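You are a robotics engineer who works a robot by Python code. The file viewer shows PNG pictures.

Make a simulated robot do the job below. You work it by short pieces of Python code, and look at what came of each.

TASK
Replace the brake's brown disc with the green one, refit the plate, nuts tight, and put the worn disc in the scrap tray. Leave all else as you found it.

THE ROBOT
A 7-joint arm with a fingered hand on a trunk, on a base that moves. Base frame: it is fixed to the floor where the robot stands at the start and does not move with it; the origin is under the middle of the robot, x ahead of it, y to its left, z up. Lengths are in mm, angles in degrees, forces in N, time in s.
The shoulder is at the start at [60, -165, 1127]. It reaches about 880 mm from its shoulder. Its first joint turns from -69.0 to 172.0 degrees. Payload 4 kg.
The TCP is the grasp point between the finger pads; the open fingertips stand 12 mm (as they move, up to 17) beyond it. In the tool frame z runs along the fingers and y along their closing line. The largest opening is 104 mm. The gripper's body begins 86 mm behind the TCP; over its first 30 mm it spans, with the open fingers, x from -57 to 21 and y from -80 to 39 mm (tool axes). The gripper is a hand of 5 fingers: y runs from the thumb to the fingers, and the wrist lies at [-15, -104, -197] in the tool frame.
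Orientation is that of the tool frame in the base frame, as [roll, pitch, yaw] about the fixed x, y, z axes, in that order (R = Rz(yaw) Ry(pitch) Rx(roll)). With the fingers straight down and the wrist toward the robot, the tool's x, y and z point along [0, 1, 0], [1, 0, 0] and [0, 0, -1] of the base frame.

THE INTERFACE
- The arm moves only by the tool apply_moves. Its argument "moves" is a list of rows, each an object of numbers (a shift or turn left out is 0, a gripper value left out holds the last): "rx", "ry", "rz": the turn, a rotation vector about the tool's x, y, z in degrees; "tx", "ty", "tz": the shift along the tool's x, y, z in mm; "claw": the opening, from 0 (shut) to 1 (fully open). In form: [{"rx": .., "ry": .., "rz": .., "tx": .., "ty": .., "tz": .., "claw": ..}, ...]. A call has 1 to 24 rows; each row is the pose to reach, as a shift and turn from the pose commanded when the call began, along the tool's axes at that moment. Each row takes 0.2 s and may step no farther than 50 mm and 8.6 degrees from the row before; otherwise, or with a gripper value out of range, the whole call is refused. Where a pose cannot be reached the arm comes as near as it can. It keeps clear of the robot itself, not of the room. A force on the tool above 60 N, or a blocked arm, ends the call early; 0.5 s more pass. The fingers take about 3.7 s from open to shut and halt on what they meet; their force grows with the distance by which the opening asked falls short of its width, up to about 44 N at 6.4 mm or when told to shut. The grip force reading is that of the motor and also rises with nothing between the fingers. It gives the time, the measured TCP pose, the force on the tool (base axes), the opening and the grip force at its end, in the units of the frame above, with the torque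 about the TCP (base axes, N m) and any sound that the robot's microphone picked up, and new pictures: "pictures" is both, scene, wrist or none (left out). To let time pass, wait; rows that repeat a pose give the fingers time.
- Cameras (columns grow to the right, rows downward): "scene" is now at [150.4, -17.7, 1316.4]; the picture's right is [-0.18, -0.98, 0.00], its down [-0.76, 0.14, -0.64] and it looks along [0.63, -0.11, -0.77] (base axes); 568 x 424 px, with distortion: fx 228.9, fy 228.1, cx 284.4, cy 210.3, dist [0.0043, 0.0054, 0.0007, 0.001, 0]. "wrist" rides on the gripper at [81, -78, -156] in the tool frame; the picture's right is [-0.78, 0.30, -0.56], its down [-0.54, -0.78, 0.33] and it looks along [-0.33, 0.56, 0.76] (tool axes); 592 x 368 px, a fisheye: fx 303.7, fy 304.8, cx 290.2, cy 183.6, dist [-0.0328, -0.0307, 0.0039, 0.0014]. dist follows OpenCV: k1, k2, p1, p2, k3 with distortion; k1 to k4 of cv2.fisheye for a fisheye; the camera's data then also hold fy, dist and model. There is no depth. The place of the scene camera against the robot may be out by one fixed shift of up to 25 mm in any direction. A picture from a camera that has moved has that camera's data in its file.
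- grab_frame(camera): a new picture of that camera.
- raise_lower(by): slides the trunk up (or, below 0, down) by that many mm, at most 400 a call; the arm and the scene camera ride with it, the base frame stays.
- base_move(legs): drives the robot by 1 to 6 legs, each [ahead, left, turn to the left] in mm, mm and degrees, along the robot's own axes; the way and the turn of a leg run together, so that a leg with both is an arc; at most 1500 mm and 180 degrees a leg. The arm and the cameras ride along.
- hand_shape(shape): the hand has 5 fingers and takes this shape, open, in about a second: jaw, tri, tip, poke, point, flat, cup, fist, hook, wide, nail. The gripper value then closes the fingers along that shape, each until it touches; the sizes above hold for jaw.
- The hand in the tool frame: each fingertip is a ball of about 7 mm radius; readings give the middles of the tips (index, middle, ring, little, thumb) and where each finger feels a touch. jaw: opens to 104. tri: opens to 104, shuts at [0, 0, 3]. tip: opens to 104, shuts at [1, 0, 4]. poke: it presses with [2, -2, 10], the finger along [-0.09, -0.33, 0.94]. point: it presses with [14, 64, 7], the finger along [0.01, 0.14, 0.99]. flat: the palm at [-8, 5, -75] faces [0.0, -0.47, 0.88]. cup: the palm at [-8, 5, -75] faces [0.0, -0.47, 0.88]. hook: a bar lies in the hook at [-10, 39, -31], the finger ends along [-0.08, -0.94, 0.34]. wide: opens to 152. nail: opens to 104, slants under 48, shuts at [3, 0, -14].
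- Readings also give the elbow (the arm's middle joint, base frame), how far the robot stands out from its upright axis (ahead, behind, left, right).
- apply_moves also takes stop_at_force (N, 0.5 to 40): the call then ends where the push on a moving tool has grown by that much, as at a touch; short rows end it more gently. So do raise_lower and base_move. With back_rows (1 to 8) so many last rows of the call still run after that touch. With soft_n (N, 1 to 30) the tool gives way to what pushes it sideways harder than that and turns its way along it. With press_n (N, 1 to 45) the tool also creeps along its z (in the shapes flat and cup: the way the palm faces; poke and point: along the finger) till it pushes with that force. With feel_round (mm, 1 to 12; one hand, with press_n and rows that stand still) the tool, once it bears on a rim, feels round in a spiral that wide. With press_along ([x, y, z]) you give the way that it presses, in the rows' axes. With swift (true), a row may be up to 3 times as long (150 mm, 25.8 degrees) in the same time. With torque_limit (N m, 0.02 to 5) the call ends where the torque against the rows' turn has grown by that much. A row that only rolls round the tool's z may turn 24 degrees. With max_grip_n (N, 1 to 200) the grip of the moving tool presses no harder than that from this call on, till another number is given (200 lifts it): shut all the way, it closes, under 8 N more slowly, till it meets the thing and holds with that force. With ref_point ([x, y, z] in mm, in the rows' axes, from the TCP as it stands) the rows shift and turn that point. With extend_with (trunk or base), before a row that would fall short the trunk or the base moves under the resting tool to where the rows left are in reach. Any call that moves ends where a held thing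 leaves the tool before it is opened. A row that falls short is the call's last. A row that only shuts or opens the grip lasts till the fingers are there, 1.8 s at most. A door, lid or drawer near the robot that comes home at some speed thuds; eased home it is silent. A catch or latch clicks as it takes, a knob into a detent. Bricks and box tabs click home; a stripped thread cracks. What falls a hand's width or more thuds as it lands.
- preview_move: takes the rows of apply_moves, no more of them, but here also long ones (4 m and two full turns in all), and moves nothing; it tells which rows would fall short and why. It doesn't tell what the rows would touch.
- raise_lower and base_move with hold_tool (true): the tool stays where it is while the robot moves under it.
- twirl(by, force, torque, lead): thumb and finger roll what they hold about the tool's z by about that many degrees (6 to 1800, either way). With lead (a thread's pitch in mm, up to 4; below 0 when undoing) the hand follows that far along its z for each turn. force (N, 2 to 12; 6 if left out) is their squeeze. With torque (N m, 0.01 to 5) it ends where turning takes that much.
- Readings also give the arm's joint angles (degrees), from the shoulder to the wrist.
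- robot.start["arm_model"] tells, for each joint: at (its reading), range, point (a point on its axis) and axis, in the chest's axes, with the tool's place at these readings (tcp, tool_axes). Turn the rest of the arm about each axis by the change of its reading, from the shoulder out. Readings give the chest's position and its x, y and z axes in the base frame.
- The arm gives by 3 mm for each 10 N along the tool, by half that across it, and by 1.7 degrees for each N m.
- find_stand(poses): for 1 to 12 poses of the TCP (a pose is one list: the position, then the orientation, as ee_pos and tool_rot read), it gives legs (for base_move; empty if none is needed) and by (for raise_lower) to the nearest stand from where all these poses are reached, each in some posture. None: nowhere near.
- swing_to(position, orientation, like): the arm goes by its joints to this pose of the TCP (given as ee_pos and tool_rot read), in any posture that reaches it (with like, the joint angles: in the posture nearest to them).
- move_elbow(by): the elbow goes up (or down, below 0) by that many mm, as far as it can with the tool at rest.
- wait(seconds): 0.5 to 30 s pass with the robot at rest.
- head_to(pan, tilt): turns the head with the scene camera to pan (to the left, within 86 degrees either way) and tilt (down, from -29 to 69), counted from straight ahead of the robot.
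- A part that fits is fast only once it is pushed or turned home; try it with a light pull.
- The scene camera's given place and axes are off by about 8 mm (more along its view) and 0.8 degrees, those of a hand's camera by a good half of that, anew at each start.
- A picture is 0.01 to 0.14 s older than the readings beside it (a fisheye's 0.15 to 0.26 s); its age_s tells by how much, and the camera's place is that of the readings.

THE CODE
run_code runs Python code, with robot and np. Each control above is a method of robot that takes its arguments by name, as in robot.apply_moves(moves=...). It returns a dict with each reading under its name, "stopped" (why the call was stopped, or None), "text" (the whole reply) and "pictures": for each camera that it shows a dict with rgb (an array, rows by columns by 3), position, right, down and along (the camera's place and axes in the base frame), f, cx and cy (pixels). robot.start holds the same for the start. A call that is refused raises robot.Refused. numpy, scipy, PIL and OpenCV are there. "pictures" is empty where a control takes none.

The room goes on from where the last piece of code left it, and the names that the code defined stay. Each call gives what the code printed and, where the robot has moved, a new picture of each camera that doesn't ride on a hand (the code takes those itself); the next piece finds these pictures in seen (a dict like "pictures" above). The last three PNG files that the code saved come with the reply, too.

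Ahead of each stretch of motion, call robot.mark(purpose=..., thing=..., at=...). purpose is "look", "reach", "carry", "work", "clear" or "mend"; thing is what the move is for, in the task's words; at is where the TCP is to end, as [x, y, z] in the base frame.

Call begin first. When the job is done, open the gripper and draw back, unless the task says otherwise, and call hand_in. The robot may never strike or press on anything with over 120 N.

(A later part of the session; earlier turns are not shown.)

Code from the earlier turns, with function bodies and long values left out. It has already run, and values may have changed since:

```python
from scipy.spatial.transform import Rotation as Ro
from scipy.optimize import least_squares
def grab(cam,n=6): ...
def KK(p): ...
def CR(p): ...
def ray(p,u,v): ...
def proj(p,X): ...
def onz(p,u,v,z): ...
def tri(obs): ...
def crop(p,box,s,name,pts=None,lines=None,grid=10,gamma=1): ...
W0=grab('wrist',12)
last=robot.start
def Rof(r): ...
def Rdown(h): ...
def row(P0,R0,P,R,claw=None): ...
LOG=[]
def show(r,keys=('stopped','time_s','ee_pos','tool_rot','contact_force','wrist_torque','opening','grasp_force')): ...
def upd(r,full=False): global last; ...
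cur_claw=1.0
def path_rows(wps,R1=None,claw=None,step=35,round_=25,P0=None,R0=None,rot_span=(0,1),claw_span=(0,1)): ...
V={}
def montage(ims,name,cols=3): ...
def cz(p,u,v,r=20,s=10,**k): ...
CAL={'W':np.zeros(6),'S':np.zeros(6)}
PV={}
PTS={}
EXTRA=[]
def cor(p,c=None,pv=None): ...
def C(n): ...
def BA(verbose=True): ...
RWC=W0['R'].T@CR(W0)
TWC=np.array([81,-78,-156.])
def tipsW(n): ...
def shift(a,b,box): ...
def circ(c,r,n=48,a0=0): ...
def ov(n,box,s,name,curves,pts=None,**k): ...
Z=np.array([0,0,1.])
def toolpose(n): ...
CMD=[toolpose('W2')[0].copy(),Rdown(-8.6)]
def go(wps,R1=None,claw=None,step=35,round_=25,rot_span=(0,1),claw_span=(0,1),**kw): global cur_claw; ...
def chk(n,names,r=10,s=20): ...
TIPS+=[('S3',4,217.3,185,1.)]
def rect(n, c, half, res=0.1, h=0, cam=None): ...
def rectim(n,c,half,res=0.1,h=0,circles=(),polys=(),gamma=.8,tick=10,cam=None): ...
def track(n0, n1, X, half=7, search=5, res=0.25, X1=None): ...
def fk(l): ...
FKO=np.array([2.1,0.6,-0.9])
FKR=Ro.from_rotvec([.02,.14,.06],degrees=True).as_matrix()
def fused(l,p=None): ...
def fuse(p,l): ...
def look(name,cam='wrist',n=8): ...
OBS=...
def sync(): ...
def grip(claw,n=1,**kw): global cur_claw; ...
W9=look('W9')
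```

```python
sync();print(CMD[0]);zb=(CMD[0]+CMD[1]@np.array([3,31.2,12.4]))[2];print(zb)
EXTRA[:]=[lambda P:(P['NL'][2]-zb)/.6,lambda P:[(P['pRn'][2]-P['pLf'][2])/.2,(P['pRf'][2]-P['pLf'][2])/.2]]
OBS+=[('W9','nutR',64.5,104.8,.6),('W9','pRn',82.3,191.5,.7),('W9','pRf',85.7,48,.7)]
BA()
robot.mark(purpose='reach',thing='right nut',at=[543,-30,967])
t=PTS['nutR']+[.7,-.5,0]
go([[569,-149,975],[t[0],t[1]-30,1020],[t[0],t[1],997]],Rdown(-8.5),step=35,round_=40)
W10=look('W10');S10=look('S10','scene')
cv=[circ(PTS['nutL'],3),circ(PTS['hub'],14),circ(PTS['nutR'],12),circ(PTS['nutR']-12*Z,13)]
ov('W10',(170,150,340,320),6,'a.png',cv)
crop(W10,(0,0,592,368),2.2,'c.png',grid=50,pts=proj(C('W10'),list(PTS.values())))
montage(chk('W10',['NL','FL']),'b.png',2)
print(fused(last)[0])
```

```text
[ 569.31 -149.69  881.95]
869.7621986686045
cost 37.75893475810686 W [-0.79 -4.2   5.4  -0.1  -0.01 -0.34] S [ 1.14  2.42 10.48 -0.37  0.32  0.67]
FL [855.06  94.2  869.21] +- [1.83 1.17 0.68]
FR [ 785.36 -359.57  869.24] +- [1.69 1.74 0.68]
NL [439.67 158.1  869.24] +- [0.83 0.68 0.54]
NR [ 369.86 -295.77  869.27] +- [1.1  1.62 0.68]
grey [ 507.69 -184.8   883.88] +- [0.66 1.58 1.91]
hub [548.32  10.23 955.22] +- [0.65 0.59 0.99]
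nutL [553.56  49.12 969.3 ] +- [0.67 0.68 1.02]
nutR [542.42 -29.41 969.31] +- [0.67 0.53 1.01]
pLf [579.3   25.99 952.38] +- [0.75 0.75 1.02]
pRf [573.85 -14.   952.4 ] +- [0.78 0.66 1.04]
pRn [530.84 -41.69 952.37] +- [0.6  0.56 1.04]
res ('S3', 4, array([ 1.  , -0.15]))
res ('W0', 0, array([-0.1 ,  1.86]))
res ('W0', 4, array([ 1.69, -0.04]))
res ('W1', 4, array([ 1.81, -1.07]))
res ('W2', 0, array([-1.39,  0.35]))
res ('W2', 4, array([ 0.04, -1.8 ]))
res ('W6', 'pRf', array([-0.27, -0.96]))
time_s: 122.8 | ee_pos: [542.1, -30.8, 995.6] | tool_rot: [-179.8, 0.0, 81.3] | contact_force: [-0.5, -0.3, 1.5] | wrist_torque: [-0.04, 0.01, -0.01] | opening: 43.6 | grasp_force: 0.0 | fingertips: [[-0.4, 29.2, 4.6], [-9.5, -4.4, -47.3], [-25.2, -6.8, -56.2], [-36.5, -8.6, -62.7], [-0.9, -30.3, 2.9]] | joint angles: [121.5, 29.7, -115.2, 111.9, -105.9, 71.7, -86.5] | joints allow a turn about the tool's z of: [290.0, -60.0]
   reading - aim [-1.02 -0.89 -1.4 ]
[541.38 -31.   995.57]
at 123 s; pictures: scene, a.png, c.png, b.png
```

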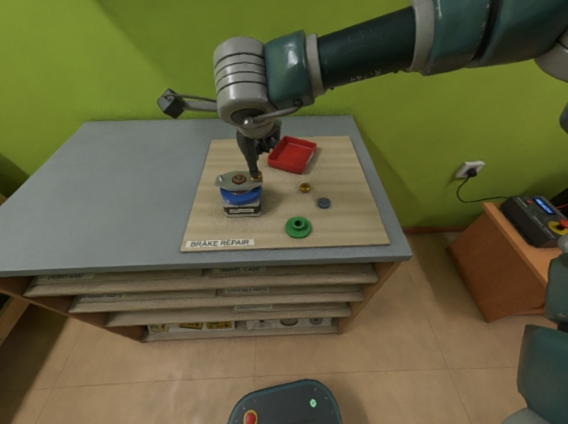

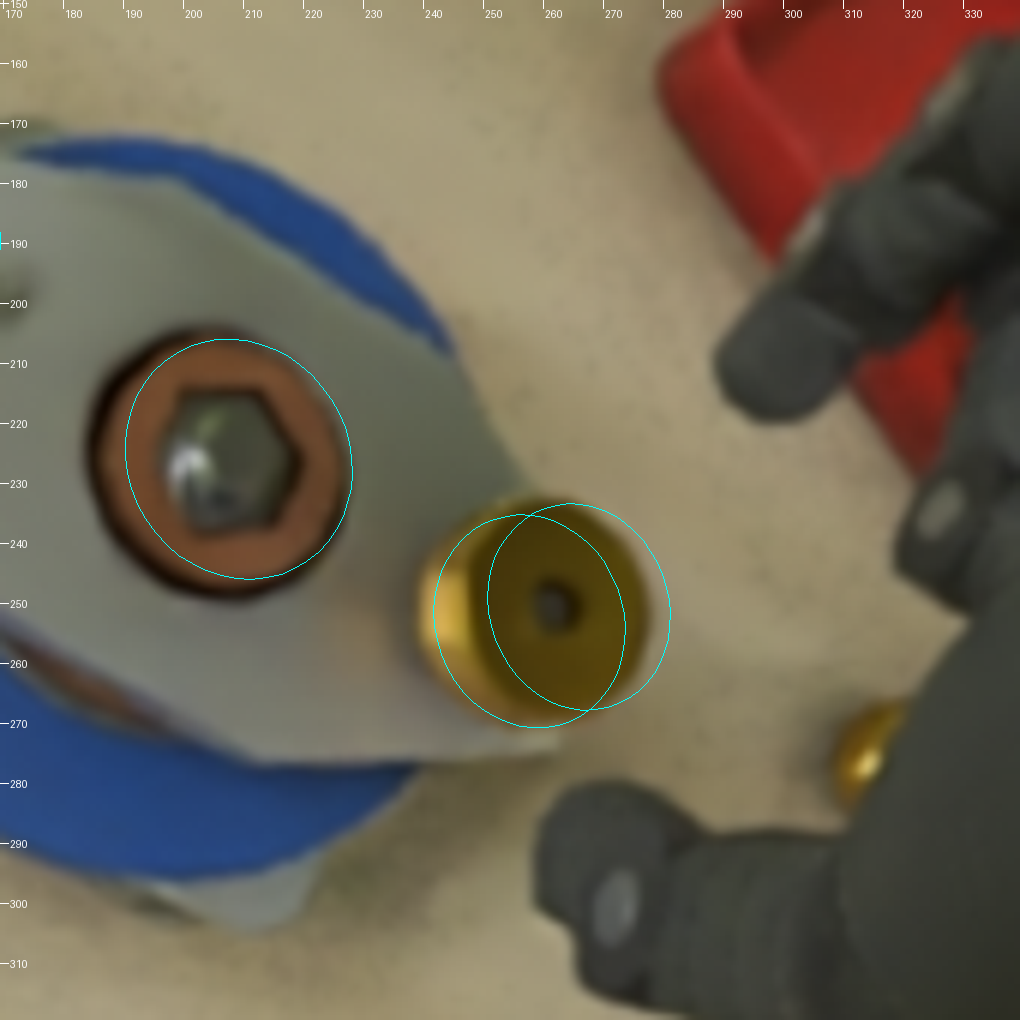

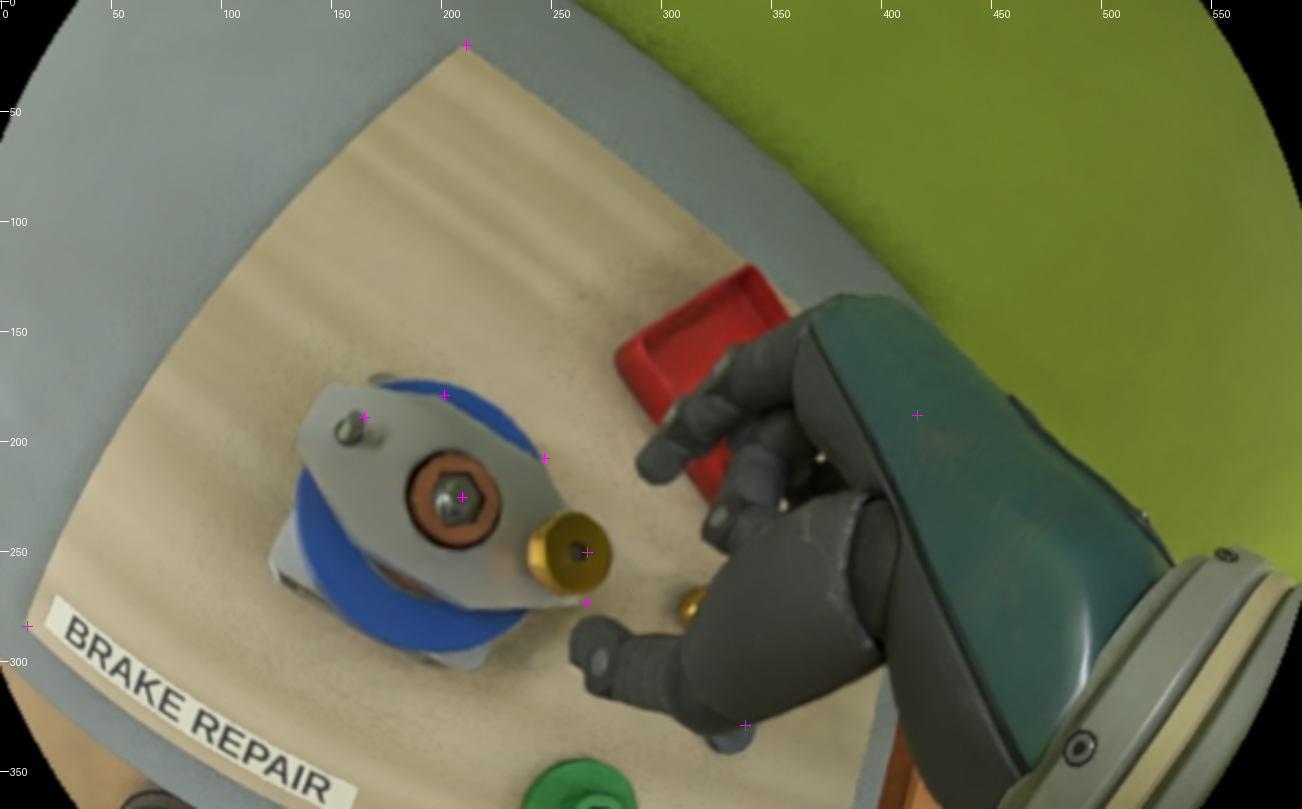

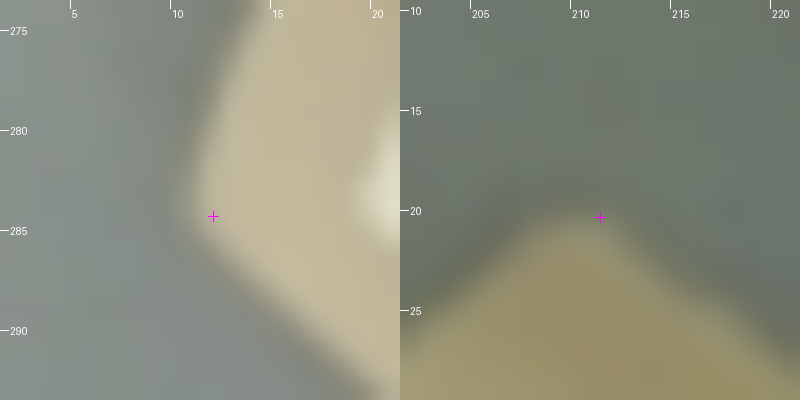

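```python
crop(W10,(120,160,290,310),7,'a.png',gamma=.8)
```

```text
at 123 s; pictures: a.png
```

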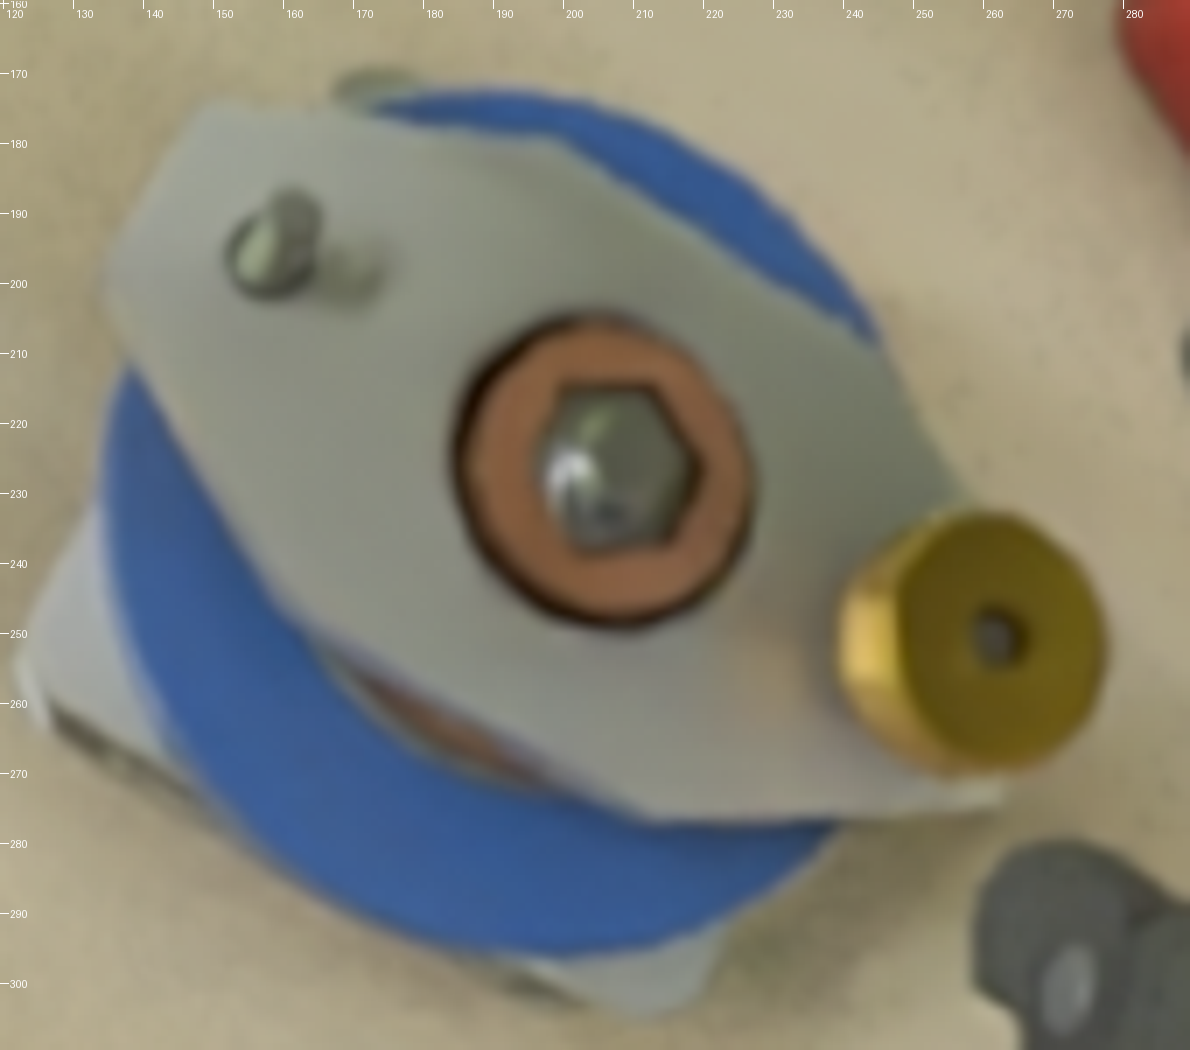

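```python
import inspect
PRI=np.array([.9,.9,.9,.15,.15,.15])
def BA(verbose=True,only=None):
    names=sorted({o[1] for o in OBS});views=sorted({o[0] for o in OBS}|{o[0] for o in TIPS})
    x0=[CAL['W'],CAL['S']]+[PV.get(v,np.zeros(6)) for v in views]
    for n in names:
        ob=[(C(o[0]),o[2],o[3]) for o in OBS if o[1]==n]
        x0.append(PTS[n] if n in PTS else tri(ob)[0] if len(ob)>1 else onz(*ob[0],885))
    def un(x):
        k=12+6*len(views)
        return {'W':x[:6],'S':x[6:12]},dict(zip(views,x[12:k].reshape(-1,6))),dict(zip(names,x[k:].reshape(-1,3)))
    def f(x,det=False):
        c,pv,P=un(x);r=[];D=[]
        for v in views:
            cam=cor(V[v],c[v[0]],pv[v]);ob=[o for o in OBS if o[0]==v];tp=[o for o in TIPS if o[0]==v]
            X=[P[o[1]] for o in ob]
            for o in tp:
                t=V[v]['tips'][o[1]] if isinstance(o[1],int) else np.array(o[1])
                if v[0]=='W':
                    Rt=CR(V[v])@RWC.T;Xw=Rt@(t-TWC)
                    X.append(V[v]['position']+pv[v][:3]+Ro.from_rotvec(pv[v][3:],degrees=True).apply(Xw))
                else: X.append(V[v]['ee']+V[v]['R']@t)
            e=proj(cam,X)-np.array([o[2:4] for o in ob+tp]);s=np.array([o[4] for o in ob+tp])
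            r+=list((e/s[:,None]).ravel());D+=[(o[0],o[1],ee) for o,ee in zip(ob+tp,e)]
            r+=list(pv[v]/PRI)
        r+=list(c['W']/np.array([3.5,3.5,5,.4,.4,.4]));r+=list(c['S']/np.array([12,12,14,.7,.7,.7]))
        z=[P[k][2] for k in ('NL','FL','NR','FR')];r+=list((z-np.mean(z))/.3)
        r+=list((P['NL']+P['FR']-P['NR']-P['FL'])[:2]/.5);a=P['FL']-P['NL'];b=P['NR']-P['NL'];r.append(a@b/np.linalg.norm(a)/.5)
        r.append((P['nutL'][2]-P['nutR'][2])/.3);r+=list(((P['nutL']+P['nutR'])/2-P['hub'])[:2]/.3)
        for g in EXTRA: r+=list(np.atleast_1d(g(P)))
        return D if det else np.array(r)
    s=least_squares(f,np.concatenate(x0),x_scale='jac',max_nfev=5);c,pv,P=un(s.x);CAL.update(c);PV.update(pv);PTS.update(P)
    sd=np.sqrt(np.diag(np.linalg.pinv(s.jac.T@s.jac)));_,_,SP=un(sd)
    print('cost',s.cost,'W',c['W'],'S',c['S'])
    for n in names:
        if only is None or n in only: print(n,P[n],'+-',SP[n])
    if verbose:
        for d in f(s.x,True):
            if np.abs(d[2]).max()>1.0: print('res',d)
hexpx=np.array([(199.5,213.7),(213,213.5),(220.2,225.8),(215,237.6),(201.5,239),(195.3,226.5)])
OBS+=[('W10','NL',10.5,284.8,.7),('W10','FL',209.8,19.6,.7),('W10','nutR',262.6,250.6,.5),('W10','hub',*hexpx.mean(0),.4),('W10','pLf',198.5,178.7,1),('W10','pRf',245.3,209,1),('W10','pRn',263,273.5,1.2)]
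TIPS+=[('W10',0,298.5,210.3,1.)]
BA()
print(PV['W10'])
c10=C('W10');H=np.array([onz(c10,*q,PTS['hub'][2]) for q in hexpx]);d=H-H.mean(0)
print('hex corner radius',np.linalg.norm(d,axis=1),'angles mod 60',np.degrees(np.arctan2(d[:,1],d[:,0]))%60)
a=PTS['nutL']-PTS['nutR'];print('stud line',np.degrees(np.arctan2(a[1],a[0]))-90,np.linalg.norm(a))
c=PTS['hub'].copy();c[2]=PTS['pLf'][2]
rectim('W10',c,62,.11,-8.1).save('a.png')
P,R=toolpose('W10');print(P,CMD[0],R.T@(PTS['nutR']-P))
```

```text
cost 28.308438671961476 W [-0.67 -4.26  5.63 -0.13 -0.02 -0.4 ] S [ 1.79  2.59 10.66 -0.33  0.28  0.64]
FL [854.65  94.4  869.29] +- [1.95 1.29 0.69]
FR [ 785.31 -359.24  869.28] +- [1.87 1.85 0.69]
NL [439.41 157.9  869.29] +- [0.95 0.79 0.55]
NR [ 370.   -295.84  869.32] +- [1.22 1.75 0.69]
grey [ 507.6  -184.87  883.92] +- [0.81 1.67 1.95]
hub [548.48   9.86 955.05] +- [0.67 0.59 0.99]
nutL [553.95  48.45 968.45] +- [0.71 0.68 0.96]
nutR [542.71 -29.1  968.43] +- [0.68 0.6  0.94]
pLf [579.19  26.17 952.59] +- [0.79 0.73 1.01]
pRf [573.42 -14.26 952.64] +- [0.78 0.66 1.02]
pRn [530.72 -41.75 952.57] +- [0.66 0.62 1.03]
res ('W0', 0, array([-0.15,  1.83]))
res ('W0', 4, array([1.36, 0.09]))
res ('W1', 4, array([ 1.53, -0.96]))
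res ('W2', 0, array([-1.5 ,  0.36]))
res ('W2', 4, array([-0.22, -1.71]))
[ 0.67 -1.03  0.27 -0.14 -0.04 -0.08]
hex corner radius [ 9.99 10.15  9.57  9.46 10.37  8.93] angles mod 60 [53.82 53.56 53.32 53.07 52.54 55.18]
stud line -8.246982414773711 78.36305562382663
[541.96 -32.48 996.11] [543.12 -29.91 997.  ] [ 3.54  0.3  27.67]
at 123 s; pictures: a.png
```

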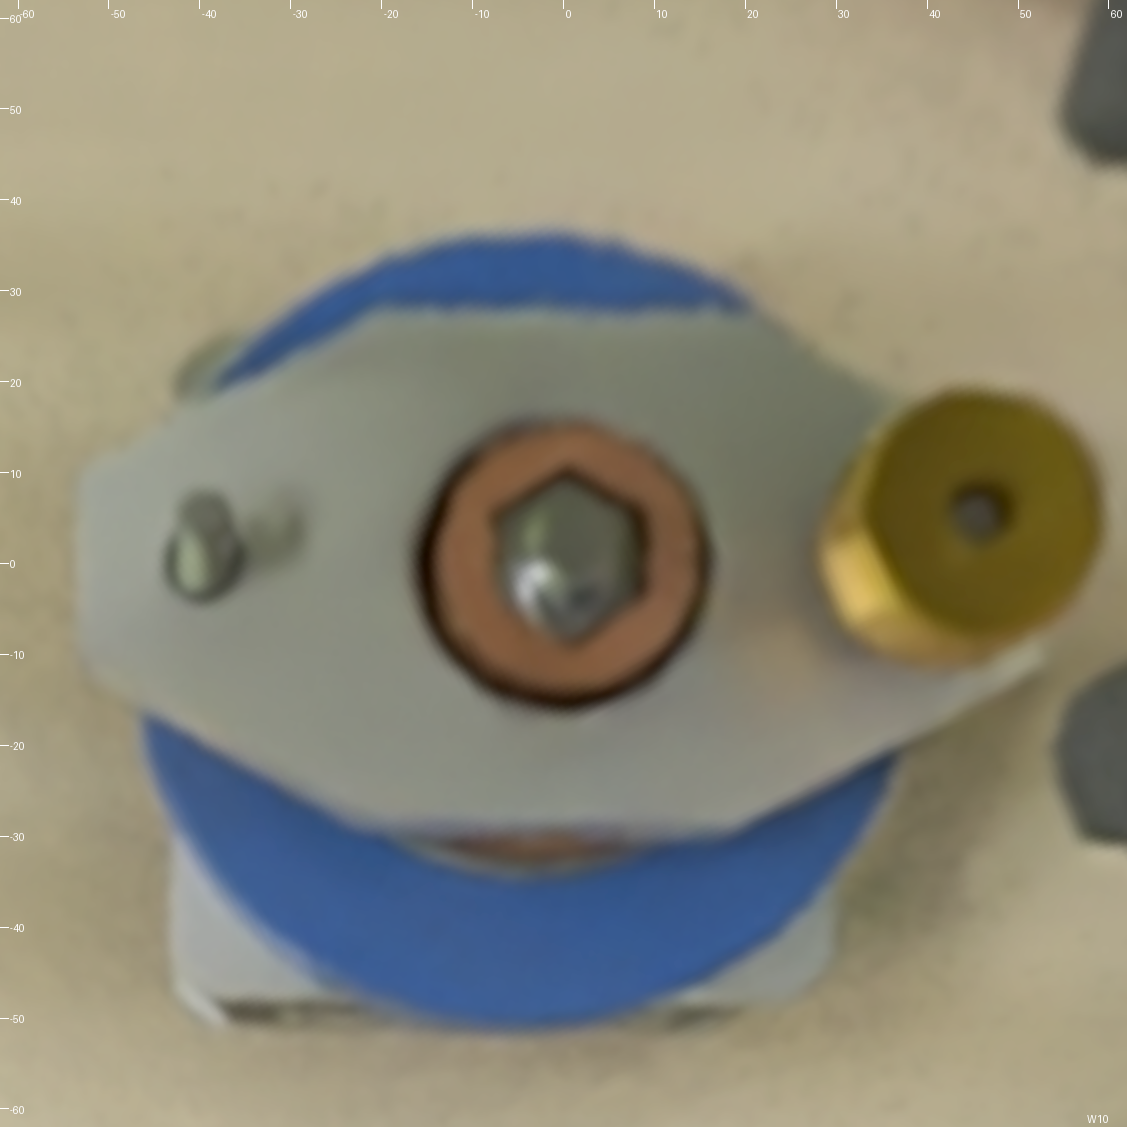

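```python
CMD[0]=toolpose('W10')[0].copy()
t=PTS['nutR']+[.6,0,-1.5]
robot.mark(purpose='reach',thing='right nut',at=t.tolist())
go(t,step=12,stop_at_force=6)
W11=look('W11')
def camT():
    p=dict(W0);p['position']=TWC.copy();p['right'],p['down'],p['along']=RWC.T;return cor(p)
def ovT(n,box,s,curves,pts=None,**k):
    c=camT();return crop(V[n],box,s,None,lines=[proj(c,L) for L in curves],pts=None if pts is None else proj(c,pts),**k)
montage([ovT(n,(240,200,340,300),6,[circ((0,-.7,-1.5),12)],pts=[(0,-.7,-1.5)]) for n in ('W3','W11')],'a.png',2)
print(fused(last)[0])
```

```text
time_s: 124.3 | ee_pos: [543.6, -28.6, 965.6] | tool_rot: [-179.8, 0.0, 81.3] | contact_force: [-0.3, -1.3, 0.1] | wrist_torque: [0.01, -0.02, -0.01] | opening: 43.6 | grasp_force: 0.3 | fingertips: [[-0.4, 29.2, 4.6], [-9.5, -4.4, -47.3], [-25.2, -6.8, -56.2], [-36.5, -8.6, -62.7], [-0.9, -30.3, 2.9]] | joint angles: [118.4, 28.6, -116.6, 111.9, -109.8, 70.4, -83.7] | joints allow a turn about the tool's z of: [300.0, -60.0]
   reading - aim [ 0.29  0.5  -1.33]
[543.83 -27.71 966.51]
at 124 s; pictures: scene, a.png
```

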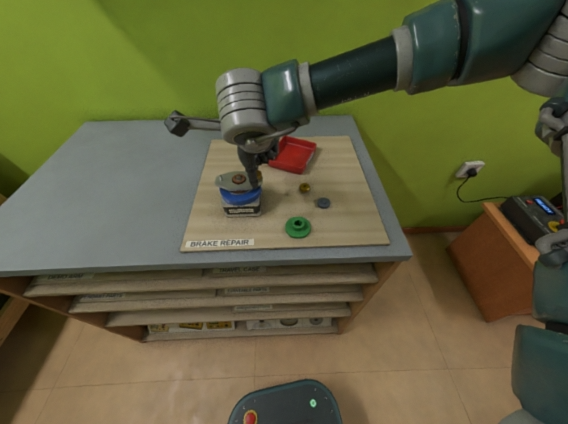

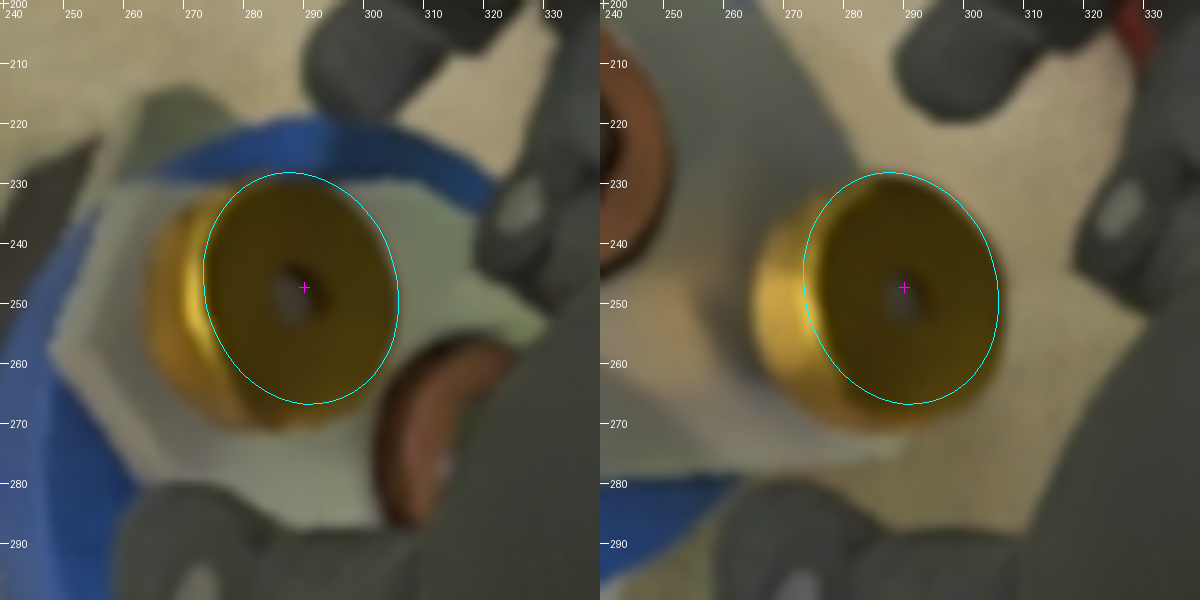

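```python
robot.mark(purpose='work',thing='right nut',at=[543,-29,977])
upd(robot.twirl(by=-1800,force=8,lead=-1.25),True)
W12=look('W12')
montage([ovT(n,(200,160,380,340),3.5,[circ((0,-.7,-1.5),12)],pts=[(0,-.7,-1.5)],grid=20) for n in ('W5','W12')],'a.png',2)
print(fused(last)[0])
```

```text
time_s: 193.5
ee_pos: [543.5, -27.7, 967.8]
tool_rot: [-179.6, 1.2, 120.7]
contact_force: [-0.1, 0.0, 0.1]
mean force: [-0.01, 0.02, -0.02]
wrist_torque: [0.02, -0.04, 0.01]
opening: 35.0
grasp_force: 0.1
shape: tip
fingertips: [[0.5, 23.5, 3.5], [-9.9, -4.1, -47.5], [-25.2, -6.4, -57.0], [-35.3, -8.6, -62.8], [-0.2, -24.1, 3.2]]
joint angles: [103.4, 41.8, -99.4, 111.1, -107.0, 59.1, -134.7]
elbow: [319.7, -374.6, 1185.7]
trunk travel left (down, up): [-622.0, 288.0]
robot x, y, heading: [1.4, -0.7, -0.0]
stands out: [595.0, 240.0, 240.0, 448.0]
chest position: [3.6, -1.9, 1127.0]
chest axes: [[1.0, 0.0, -0.0027], [0.0, 1.0, 0.0023], [0.0027, -0.0023, 1.0]]
head pan, tilt: [-10.1, 50.3]
fingers rolled: -400.0
strokes: 8
[543.83 -27.51 967.28]
at 194 s; pictures: scene, a.png
```

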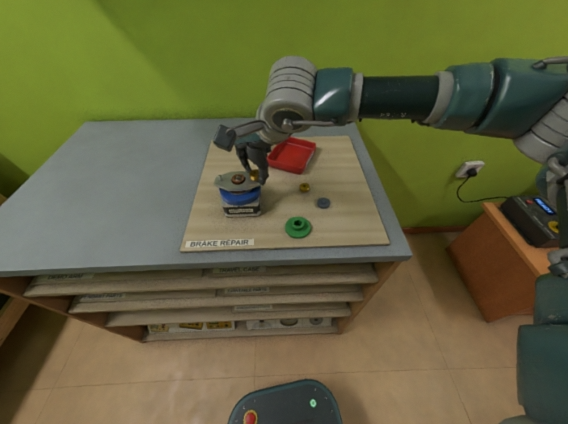

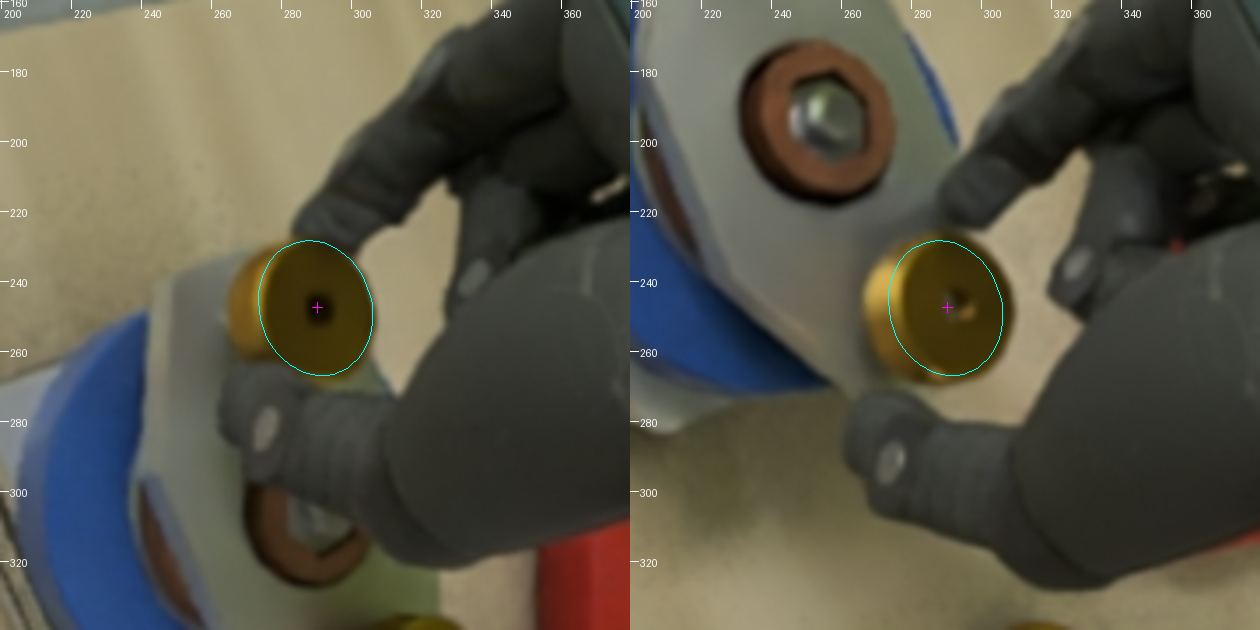

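```python
robot.mark(purpose='work',thing='right nut',at=[543,-29,977])
upd(robot.twirl(by=-1440,force=7,lead=-1.5),True)
W13=look('W13')
montage([ovT(n,(200,160,380,340),3.5,[circ((0,-.7,-1.5),12)],pts=[(0,-.7,-1.5)],grid=20) for n in ('W12','W13')],'a.png',2)
print(fused(last)[0])
```

```text
time_s: 255.4
ee_pos: [542.2, -30.6, 969.4]
tool_rot: [-179.6, 1.9, 120.8]
contact_force: [0.2, -0.1, -0.3]
mean force: [-0.2, 0.29, 0.02]
wrist_torque: [-0.02, -0.06, -0.01]
opening: 34.5
grasp_force: 0.0
shape: tip
fingertips: [[0.5, 23.5, 3.5], [-9.9, -4.1, -47.5], [-25.4, -7.3, -56.2], [-35.3, -8.6, -62.8], [0.5, -25.0, 3.0]]
joint angles: [103.5, 41.8, -99.1, 111.4, -107.5, 59.8, -134.9]
elbow: [319.1, -374.7, 1189.3]
trunk travel left (down, up): [-623.0, 287.0]
robot x, y, heading: [1.4, -0.7, -0.0]
stands out: [594.0, 240.0, 240.0, 448.0]
chest position: [4.0, -2.7, 1128.0]
chest axes: [[1.0, 0.0, -0.0027], [0.0, 1.0, 0.0023], [0.0027, -0.0023, 1.0]]
head pan, tilt: [-10.1, 50.3]
fingers rolled: -420.0
strokes: 7
[543.6  -29.82 969.92]
at 255 s; pictures: scene, a.png
```

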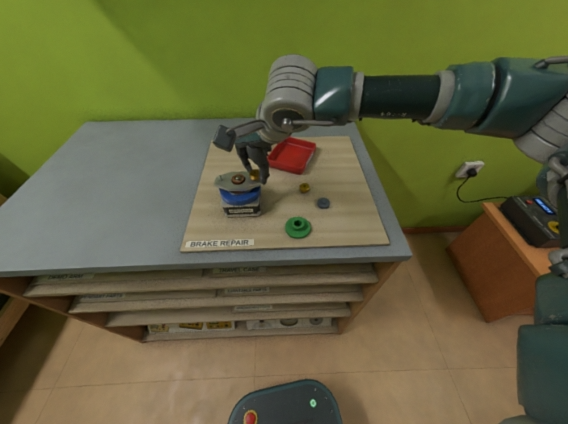

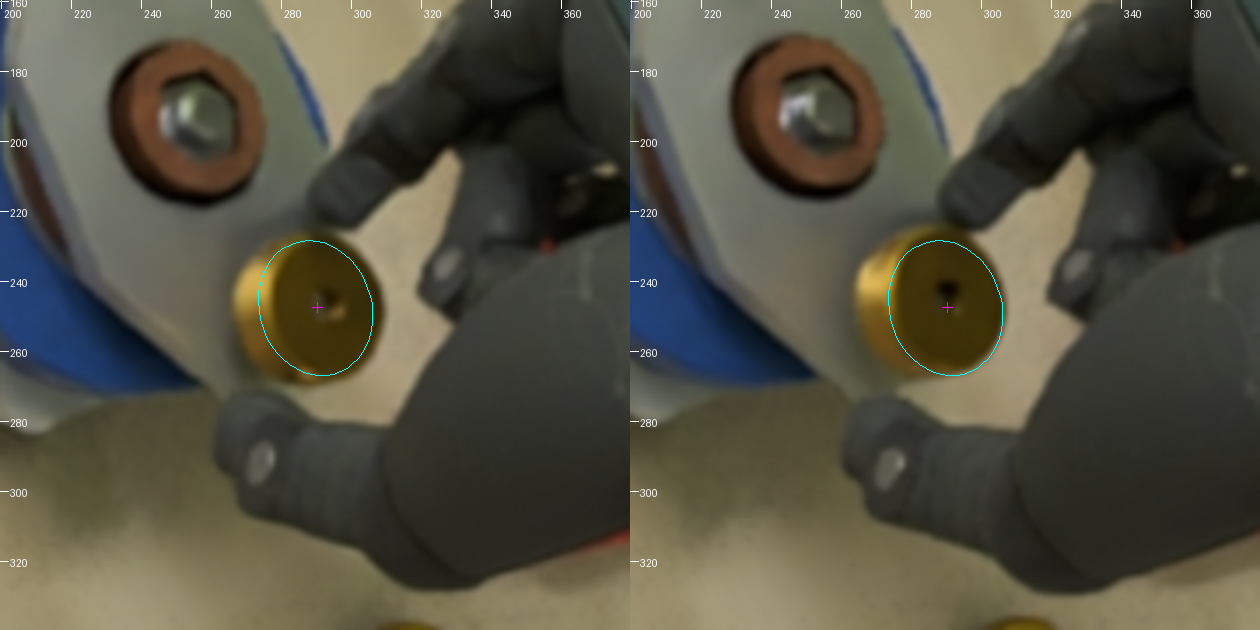

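```python
for rng in (range(20,221,20),range(-10,-61,-10)):
    print(robot.preview_move(moves=[dict(rz=a) for a in rng])['text'])
print(LOG[3]['elbow'],LOG[11]['elbow'])
```

```text
every row is in reach
fingertips at the last pose, as now bent (base frame): [[519.0, -26.0, 965.0], [547.0, -20.0, 1017.0], [553.0, -4.0, 1025.0], [555.0, 7.0, 1032.0], [567.0, -34.0, 967.0]]
would fall short: row 3, 4, 5, 6 (row 3: joint 7 at its end (1 is at the shoulder); short by 0.0 mm and 6.0 degrees; another posture of the arm reaches the last pose; with extend_with the robot looks for a place from which the rows are in reach)
fingertips at the last pose, as now bent (base frame): [[542.0, -6.0, 965.0], [551.0, -32.0, 1018.0], [567.0, -34.0, 1026.0], [578.0, -35.0, 1033.0], [543.0, -55.0, 968.0]]
[365.7, -251.1, 1243.7] [334.8, -313.7, 1266.2]
at 255 s; pictures: scene
```

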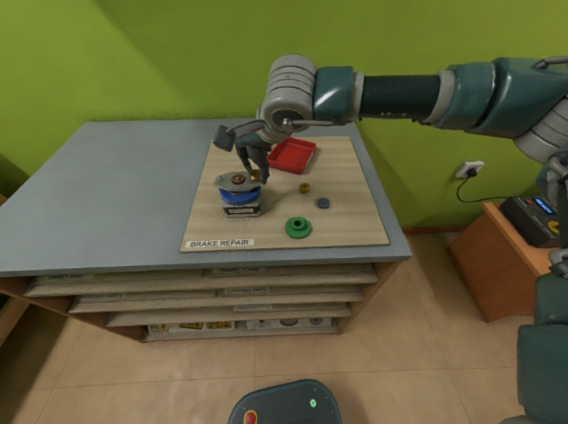

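```python
robot.mark(purpose='work',thing='right nut',at=[543,-29,977])
upd(robot.twirl(by=-1080,force=7,lead=-1.25),True)
W14=look('W14')
montage([ovT(n,(200,160,380,340),3.5,[circ((0,-.7,-1.5),12)],pts=[(0,-.7,-1.5)],grid=20) for n in ('W13','W14')],'a.png',2)
print(fused(last)[0])
```

```text
time_s: 307.0
ee_pos: [542.4, -27.6, 979.7]
tool_rot: [-179.7, 2.6, 121.8]
contact_force: [0.0, 0.4, -0.2]
wrist_torque: [0.06, 0.01, 0.0]
opening: 18.1
grasp_force: 7.1
shape: tip
fingertips: [[0.4, 18.0, 4.6], [-8.6, -3.1, -57.9], [-25.0, -4.3, -65.1], [-37.1, -4.6, -71.0], [-0.1, -17.1, 4.2]]
touch: [[-0.4, 13.5, 4.1], -, -, -, [0.0, -12.5, 3.4]]
joint angles: [116.3, 39.1, -113.3, 111.4, -101.7, 50.7, -133.3]
elbow: [315.0, -362.5, 1244.2]
trunk travel left (down, up): [-623.0, 287.0]
robot x, y, heading: [1.4, -0.7, -0.0]
stands out: [593.0, 240.0, 240.0, 441.0]
chest position: [4.1, -2.6, 1128.0]
chest axes: [[1.0, 0.0, -0.0027], [0.0, 1.0, 0.0022], [0.0027, -0.0022, 1.0]]
head pan, tilt: [-10.1, 50.3]
fingers rolled: -720.0
strokes: 5
stopped: it has come off its thread and is still held
[543.   -27.91 979.63]
at 307 s; pictures: scene, a.png
```

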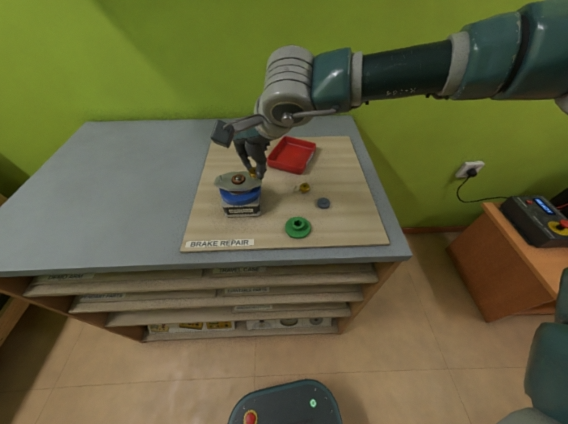

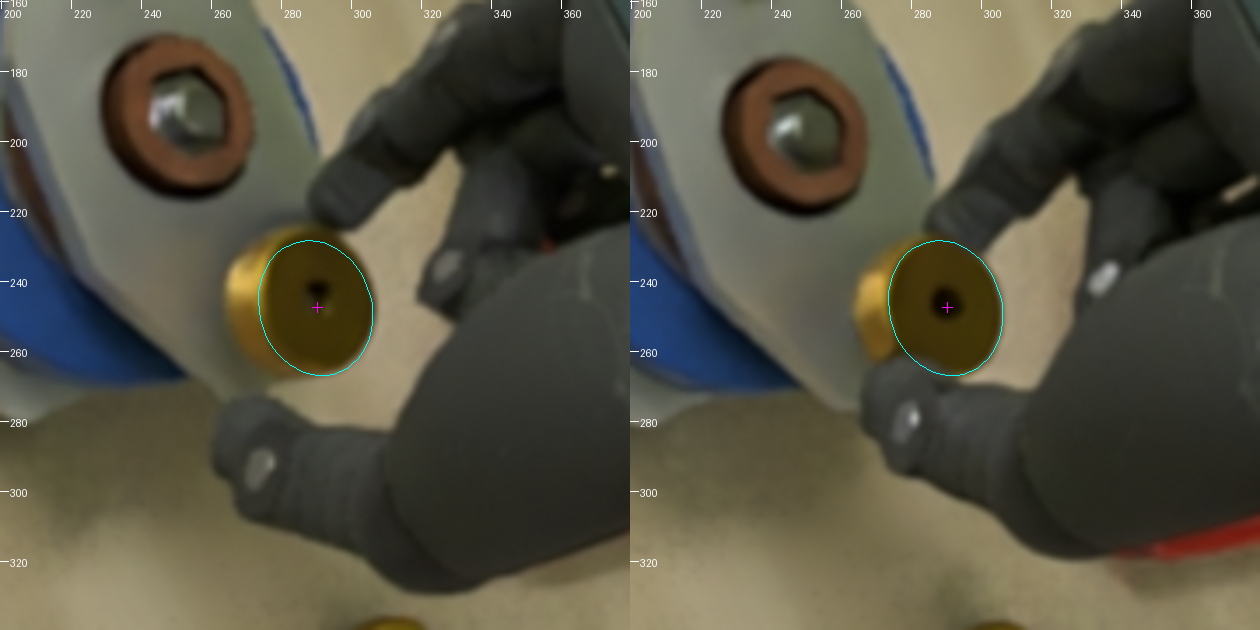

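```python
sync()
robot.mark(purpose='carry',thing='right nut',at=[572,-108,883])
p=CMD[0].copy()
go([[p[0],p[1],1010],[571,-106,1005],[572,-108,893]],Rdown(-8.5),claw=0,step=30,round_=22,rot_span=(.1,.75),claw_span=(0,.01),max_grip_n=7)
go([572,-108,879],step=3,stop_at_force=2,max_grip_n=7)
W15=look('W15')
montage([ovT(n,(240,200,340,300),6,[circ((0,-.7,-1.5),12)],pts=[(0,-.7,-1.5)]) for n in ('W14','W15')],'a.png',2)
crop(W15,(0,0,592,368),2.2,'b.png',grid=50,pts=proj(C('W15'),list(PTS.values())))
print(fused(last)[0])
```

```text
time_s: 309.4 | ee_pos: [571.0, -109.3, 893.5] | tool_rot: [179.9, 0.2, 81.6] | contact_force: [-0.3, -0.1, -0.1] | wrist_torque: [0.02, -0.02, 0.01] | opening: 18.1 | grasp_force: 6.8 | fingertips: [[0.4, 18.0, 4.6], [-8.6, -3.1, -57.9], [-25.0, -4.3, -65.1], [-37.1, -4.6, -71.0], [-1.5, -16.5, 3.3]] | touch: [[-0.5, 13.0, 3.8], -, -, -, [0.4, -11.6, 2.9]] | joint angles: [110.0, 39.3, -121.8, 110.7, -122.4, 62.6, -88.5] | joints allow a turn about the tool's z of: [300.0, -50.0]
   reading - aim [-1.  -1.3  0.5]
time_s: 310.9 | ee_pos: [571.2, -108.9, 885.9] | tool_rot: [-180.0, 0.2, 81.6] | contact_force: [-0.2, 0.1, 0.2] | wrist_torque: [0.0, -0.05, 0.03] | opening: 18.6 | grasp_force: 7.3 | fingertips: [[0.2, 16.8, 4.3], [-8.6, -3.1, -57.9], [-25.0, -4.3, -65.1], [-37.1, -4.6, -71.0], [0.3, -17.8, 3.3]] | touch: [[-0.5, 13.3, 3.8], -, -, -, [0.4, -11.2, 3.4]] | joint angles: [109.0, 39.2, -121.9, 110.6, -123.4, 62.4, -87.9] | joints allow a turn about the tool's z of: [300.0, -40.0] | stopped in row 5: the force on the tool changed by as much as was asked; the commanded pose now lies on the row's line, as far along as the tool got
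[ 571.63 -108.61  885.75]
at 311 s; pictures: scene, a.png, b.png
```

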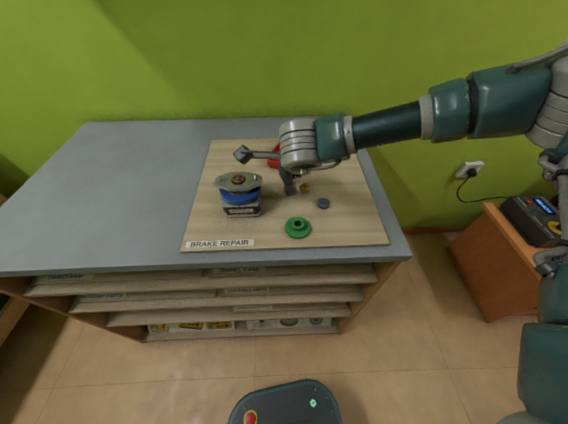

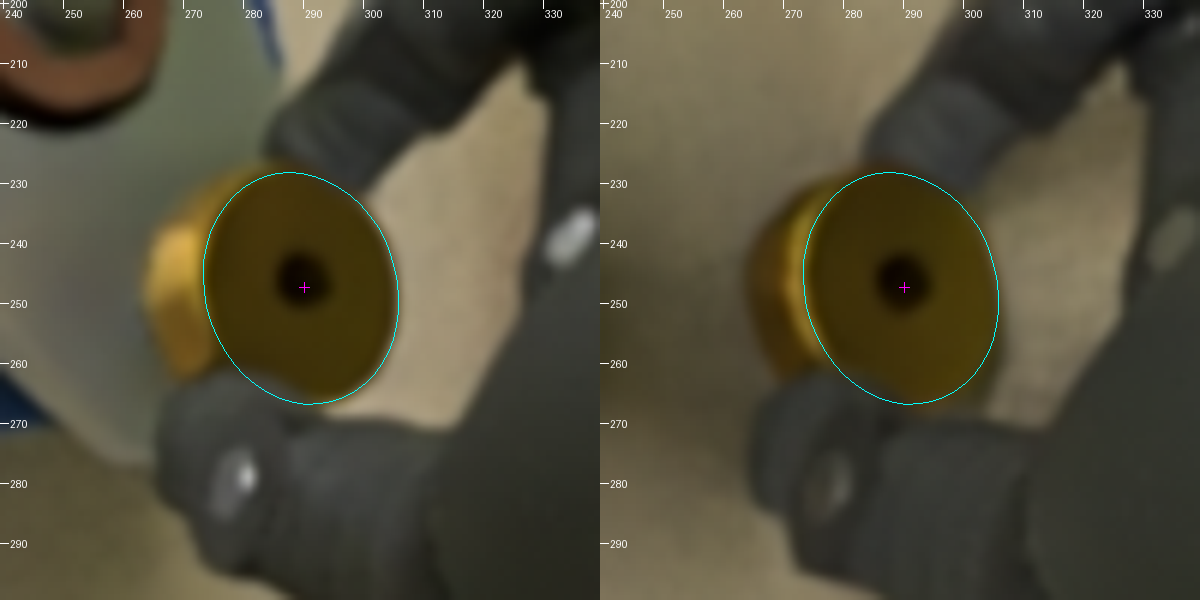

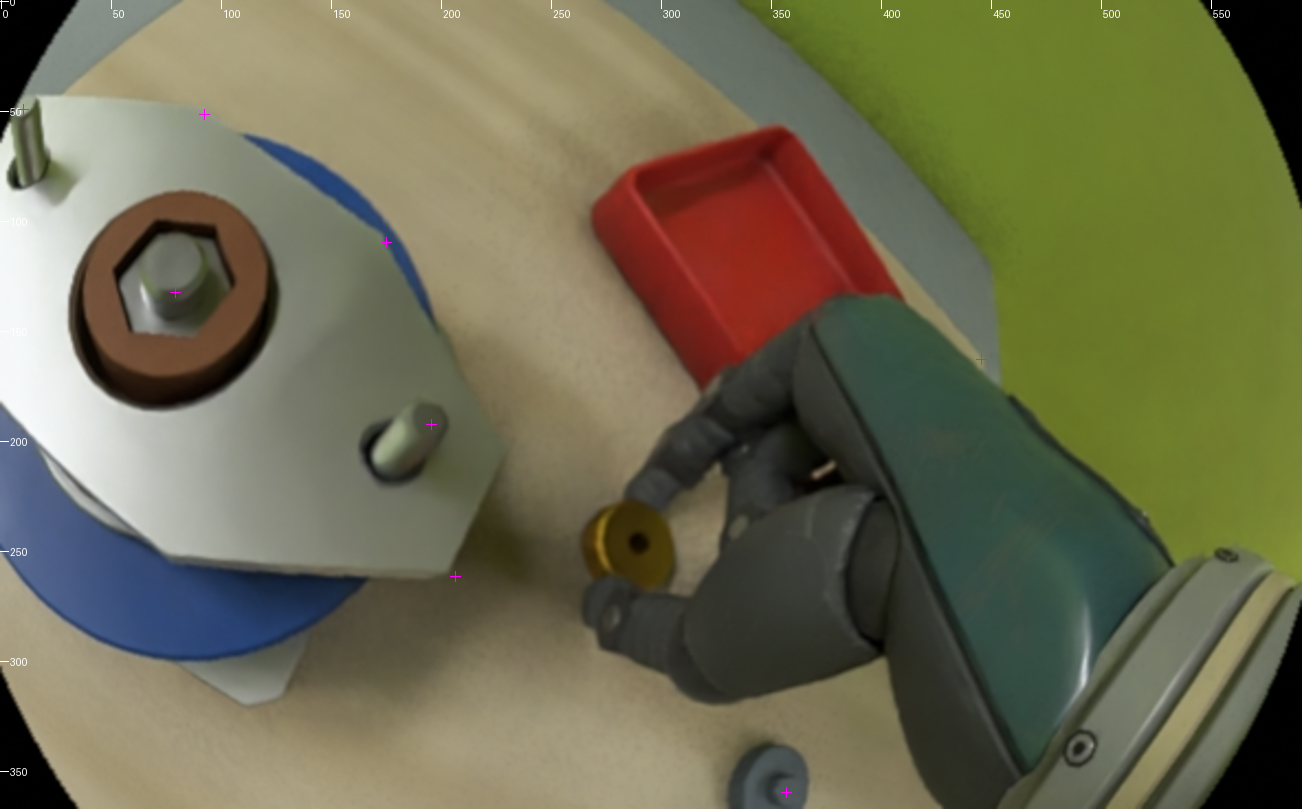

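```python
robot.mark(purpose='clear',thing='right nut',at=[572,-108,886])
grip(0.42,1)
W16=look('W16');S16=look('S16','scene')
crop(W16,(0,30,240,280),5,'a.png',gamma=.8)
montage([ovT('W16',(240,200,340,300),5,[circ((0,-.7,-1.5),12)],pts=[(0,-.7,-1.5)])]+chk('W16',['grey'],25,8)+chk('W16',['FR']),'b.png',3)
crop(S16,(205,150,335,245),9,'c.png')
```

```text
time_s: 312.6 | ee_pos: [571.2, -108.8, 885.8] | tool_rot: [180.0, 0.2, 81.8] | contact_force: [0.7, 0.0, -0.2] | mean force: [-0.11, -0.11, 0.33] | wrist_torque: [-0.01, -0.01, 0.01] | opening: 43.1 | grasp_force: 0.1 | fingertips: [[0.2, 28.7, 3.5], [-9.4, -3.6, -47.4], [-25.0, -5.7, -56.2], [-37.3, -8.3, -62.8], [-0.2, -28.9, 2.9]] | joint angles: [109.0, 39.2, -122.0, 110.6, -123.4, 62.4, -87.8] | joints allow a turn about the tool's z of: [300.0, -40.0]
at 313 s; pictures: scene, a.png, b.png, c.png
```

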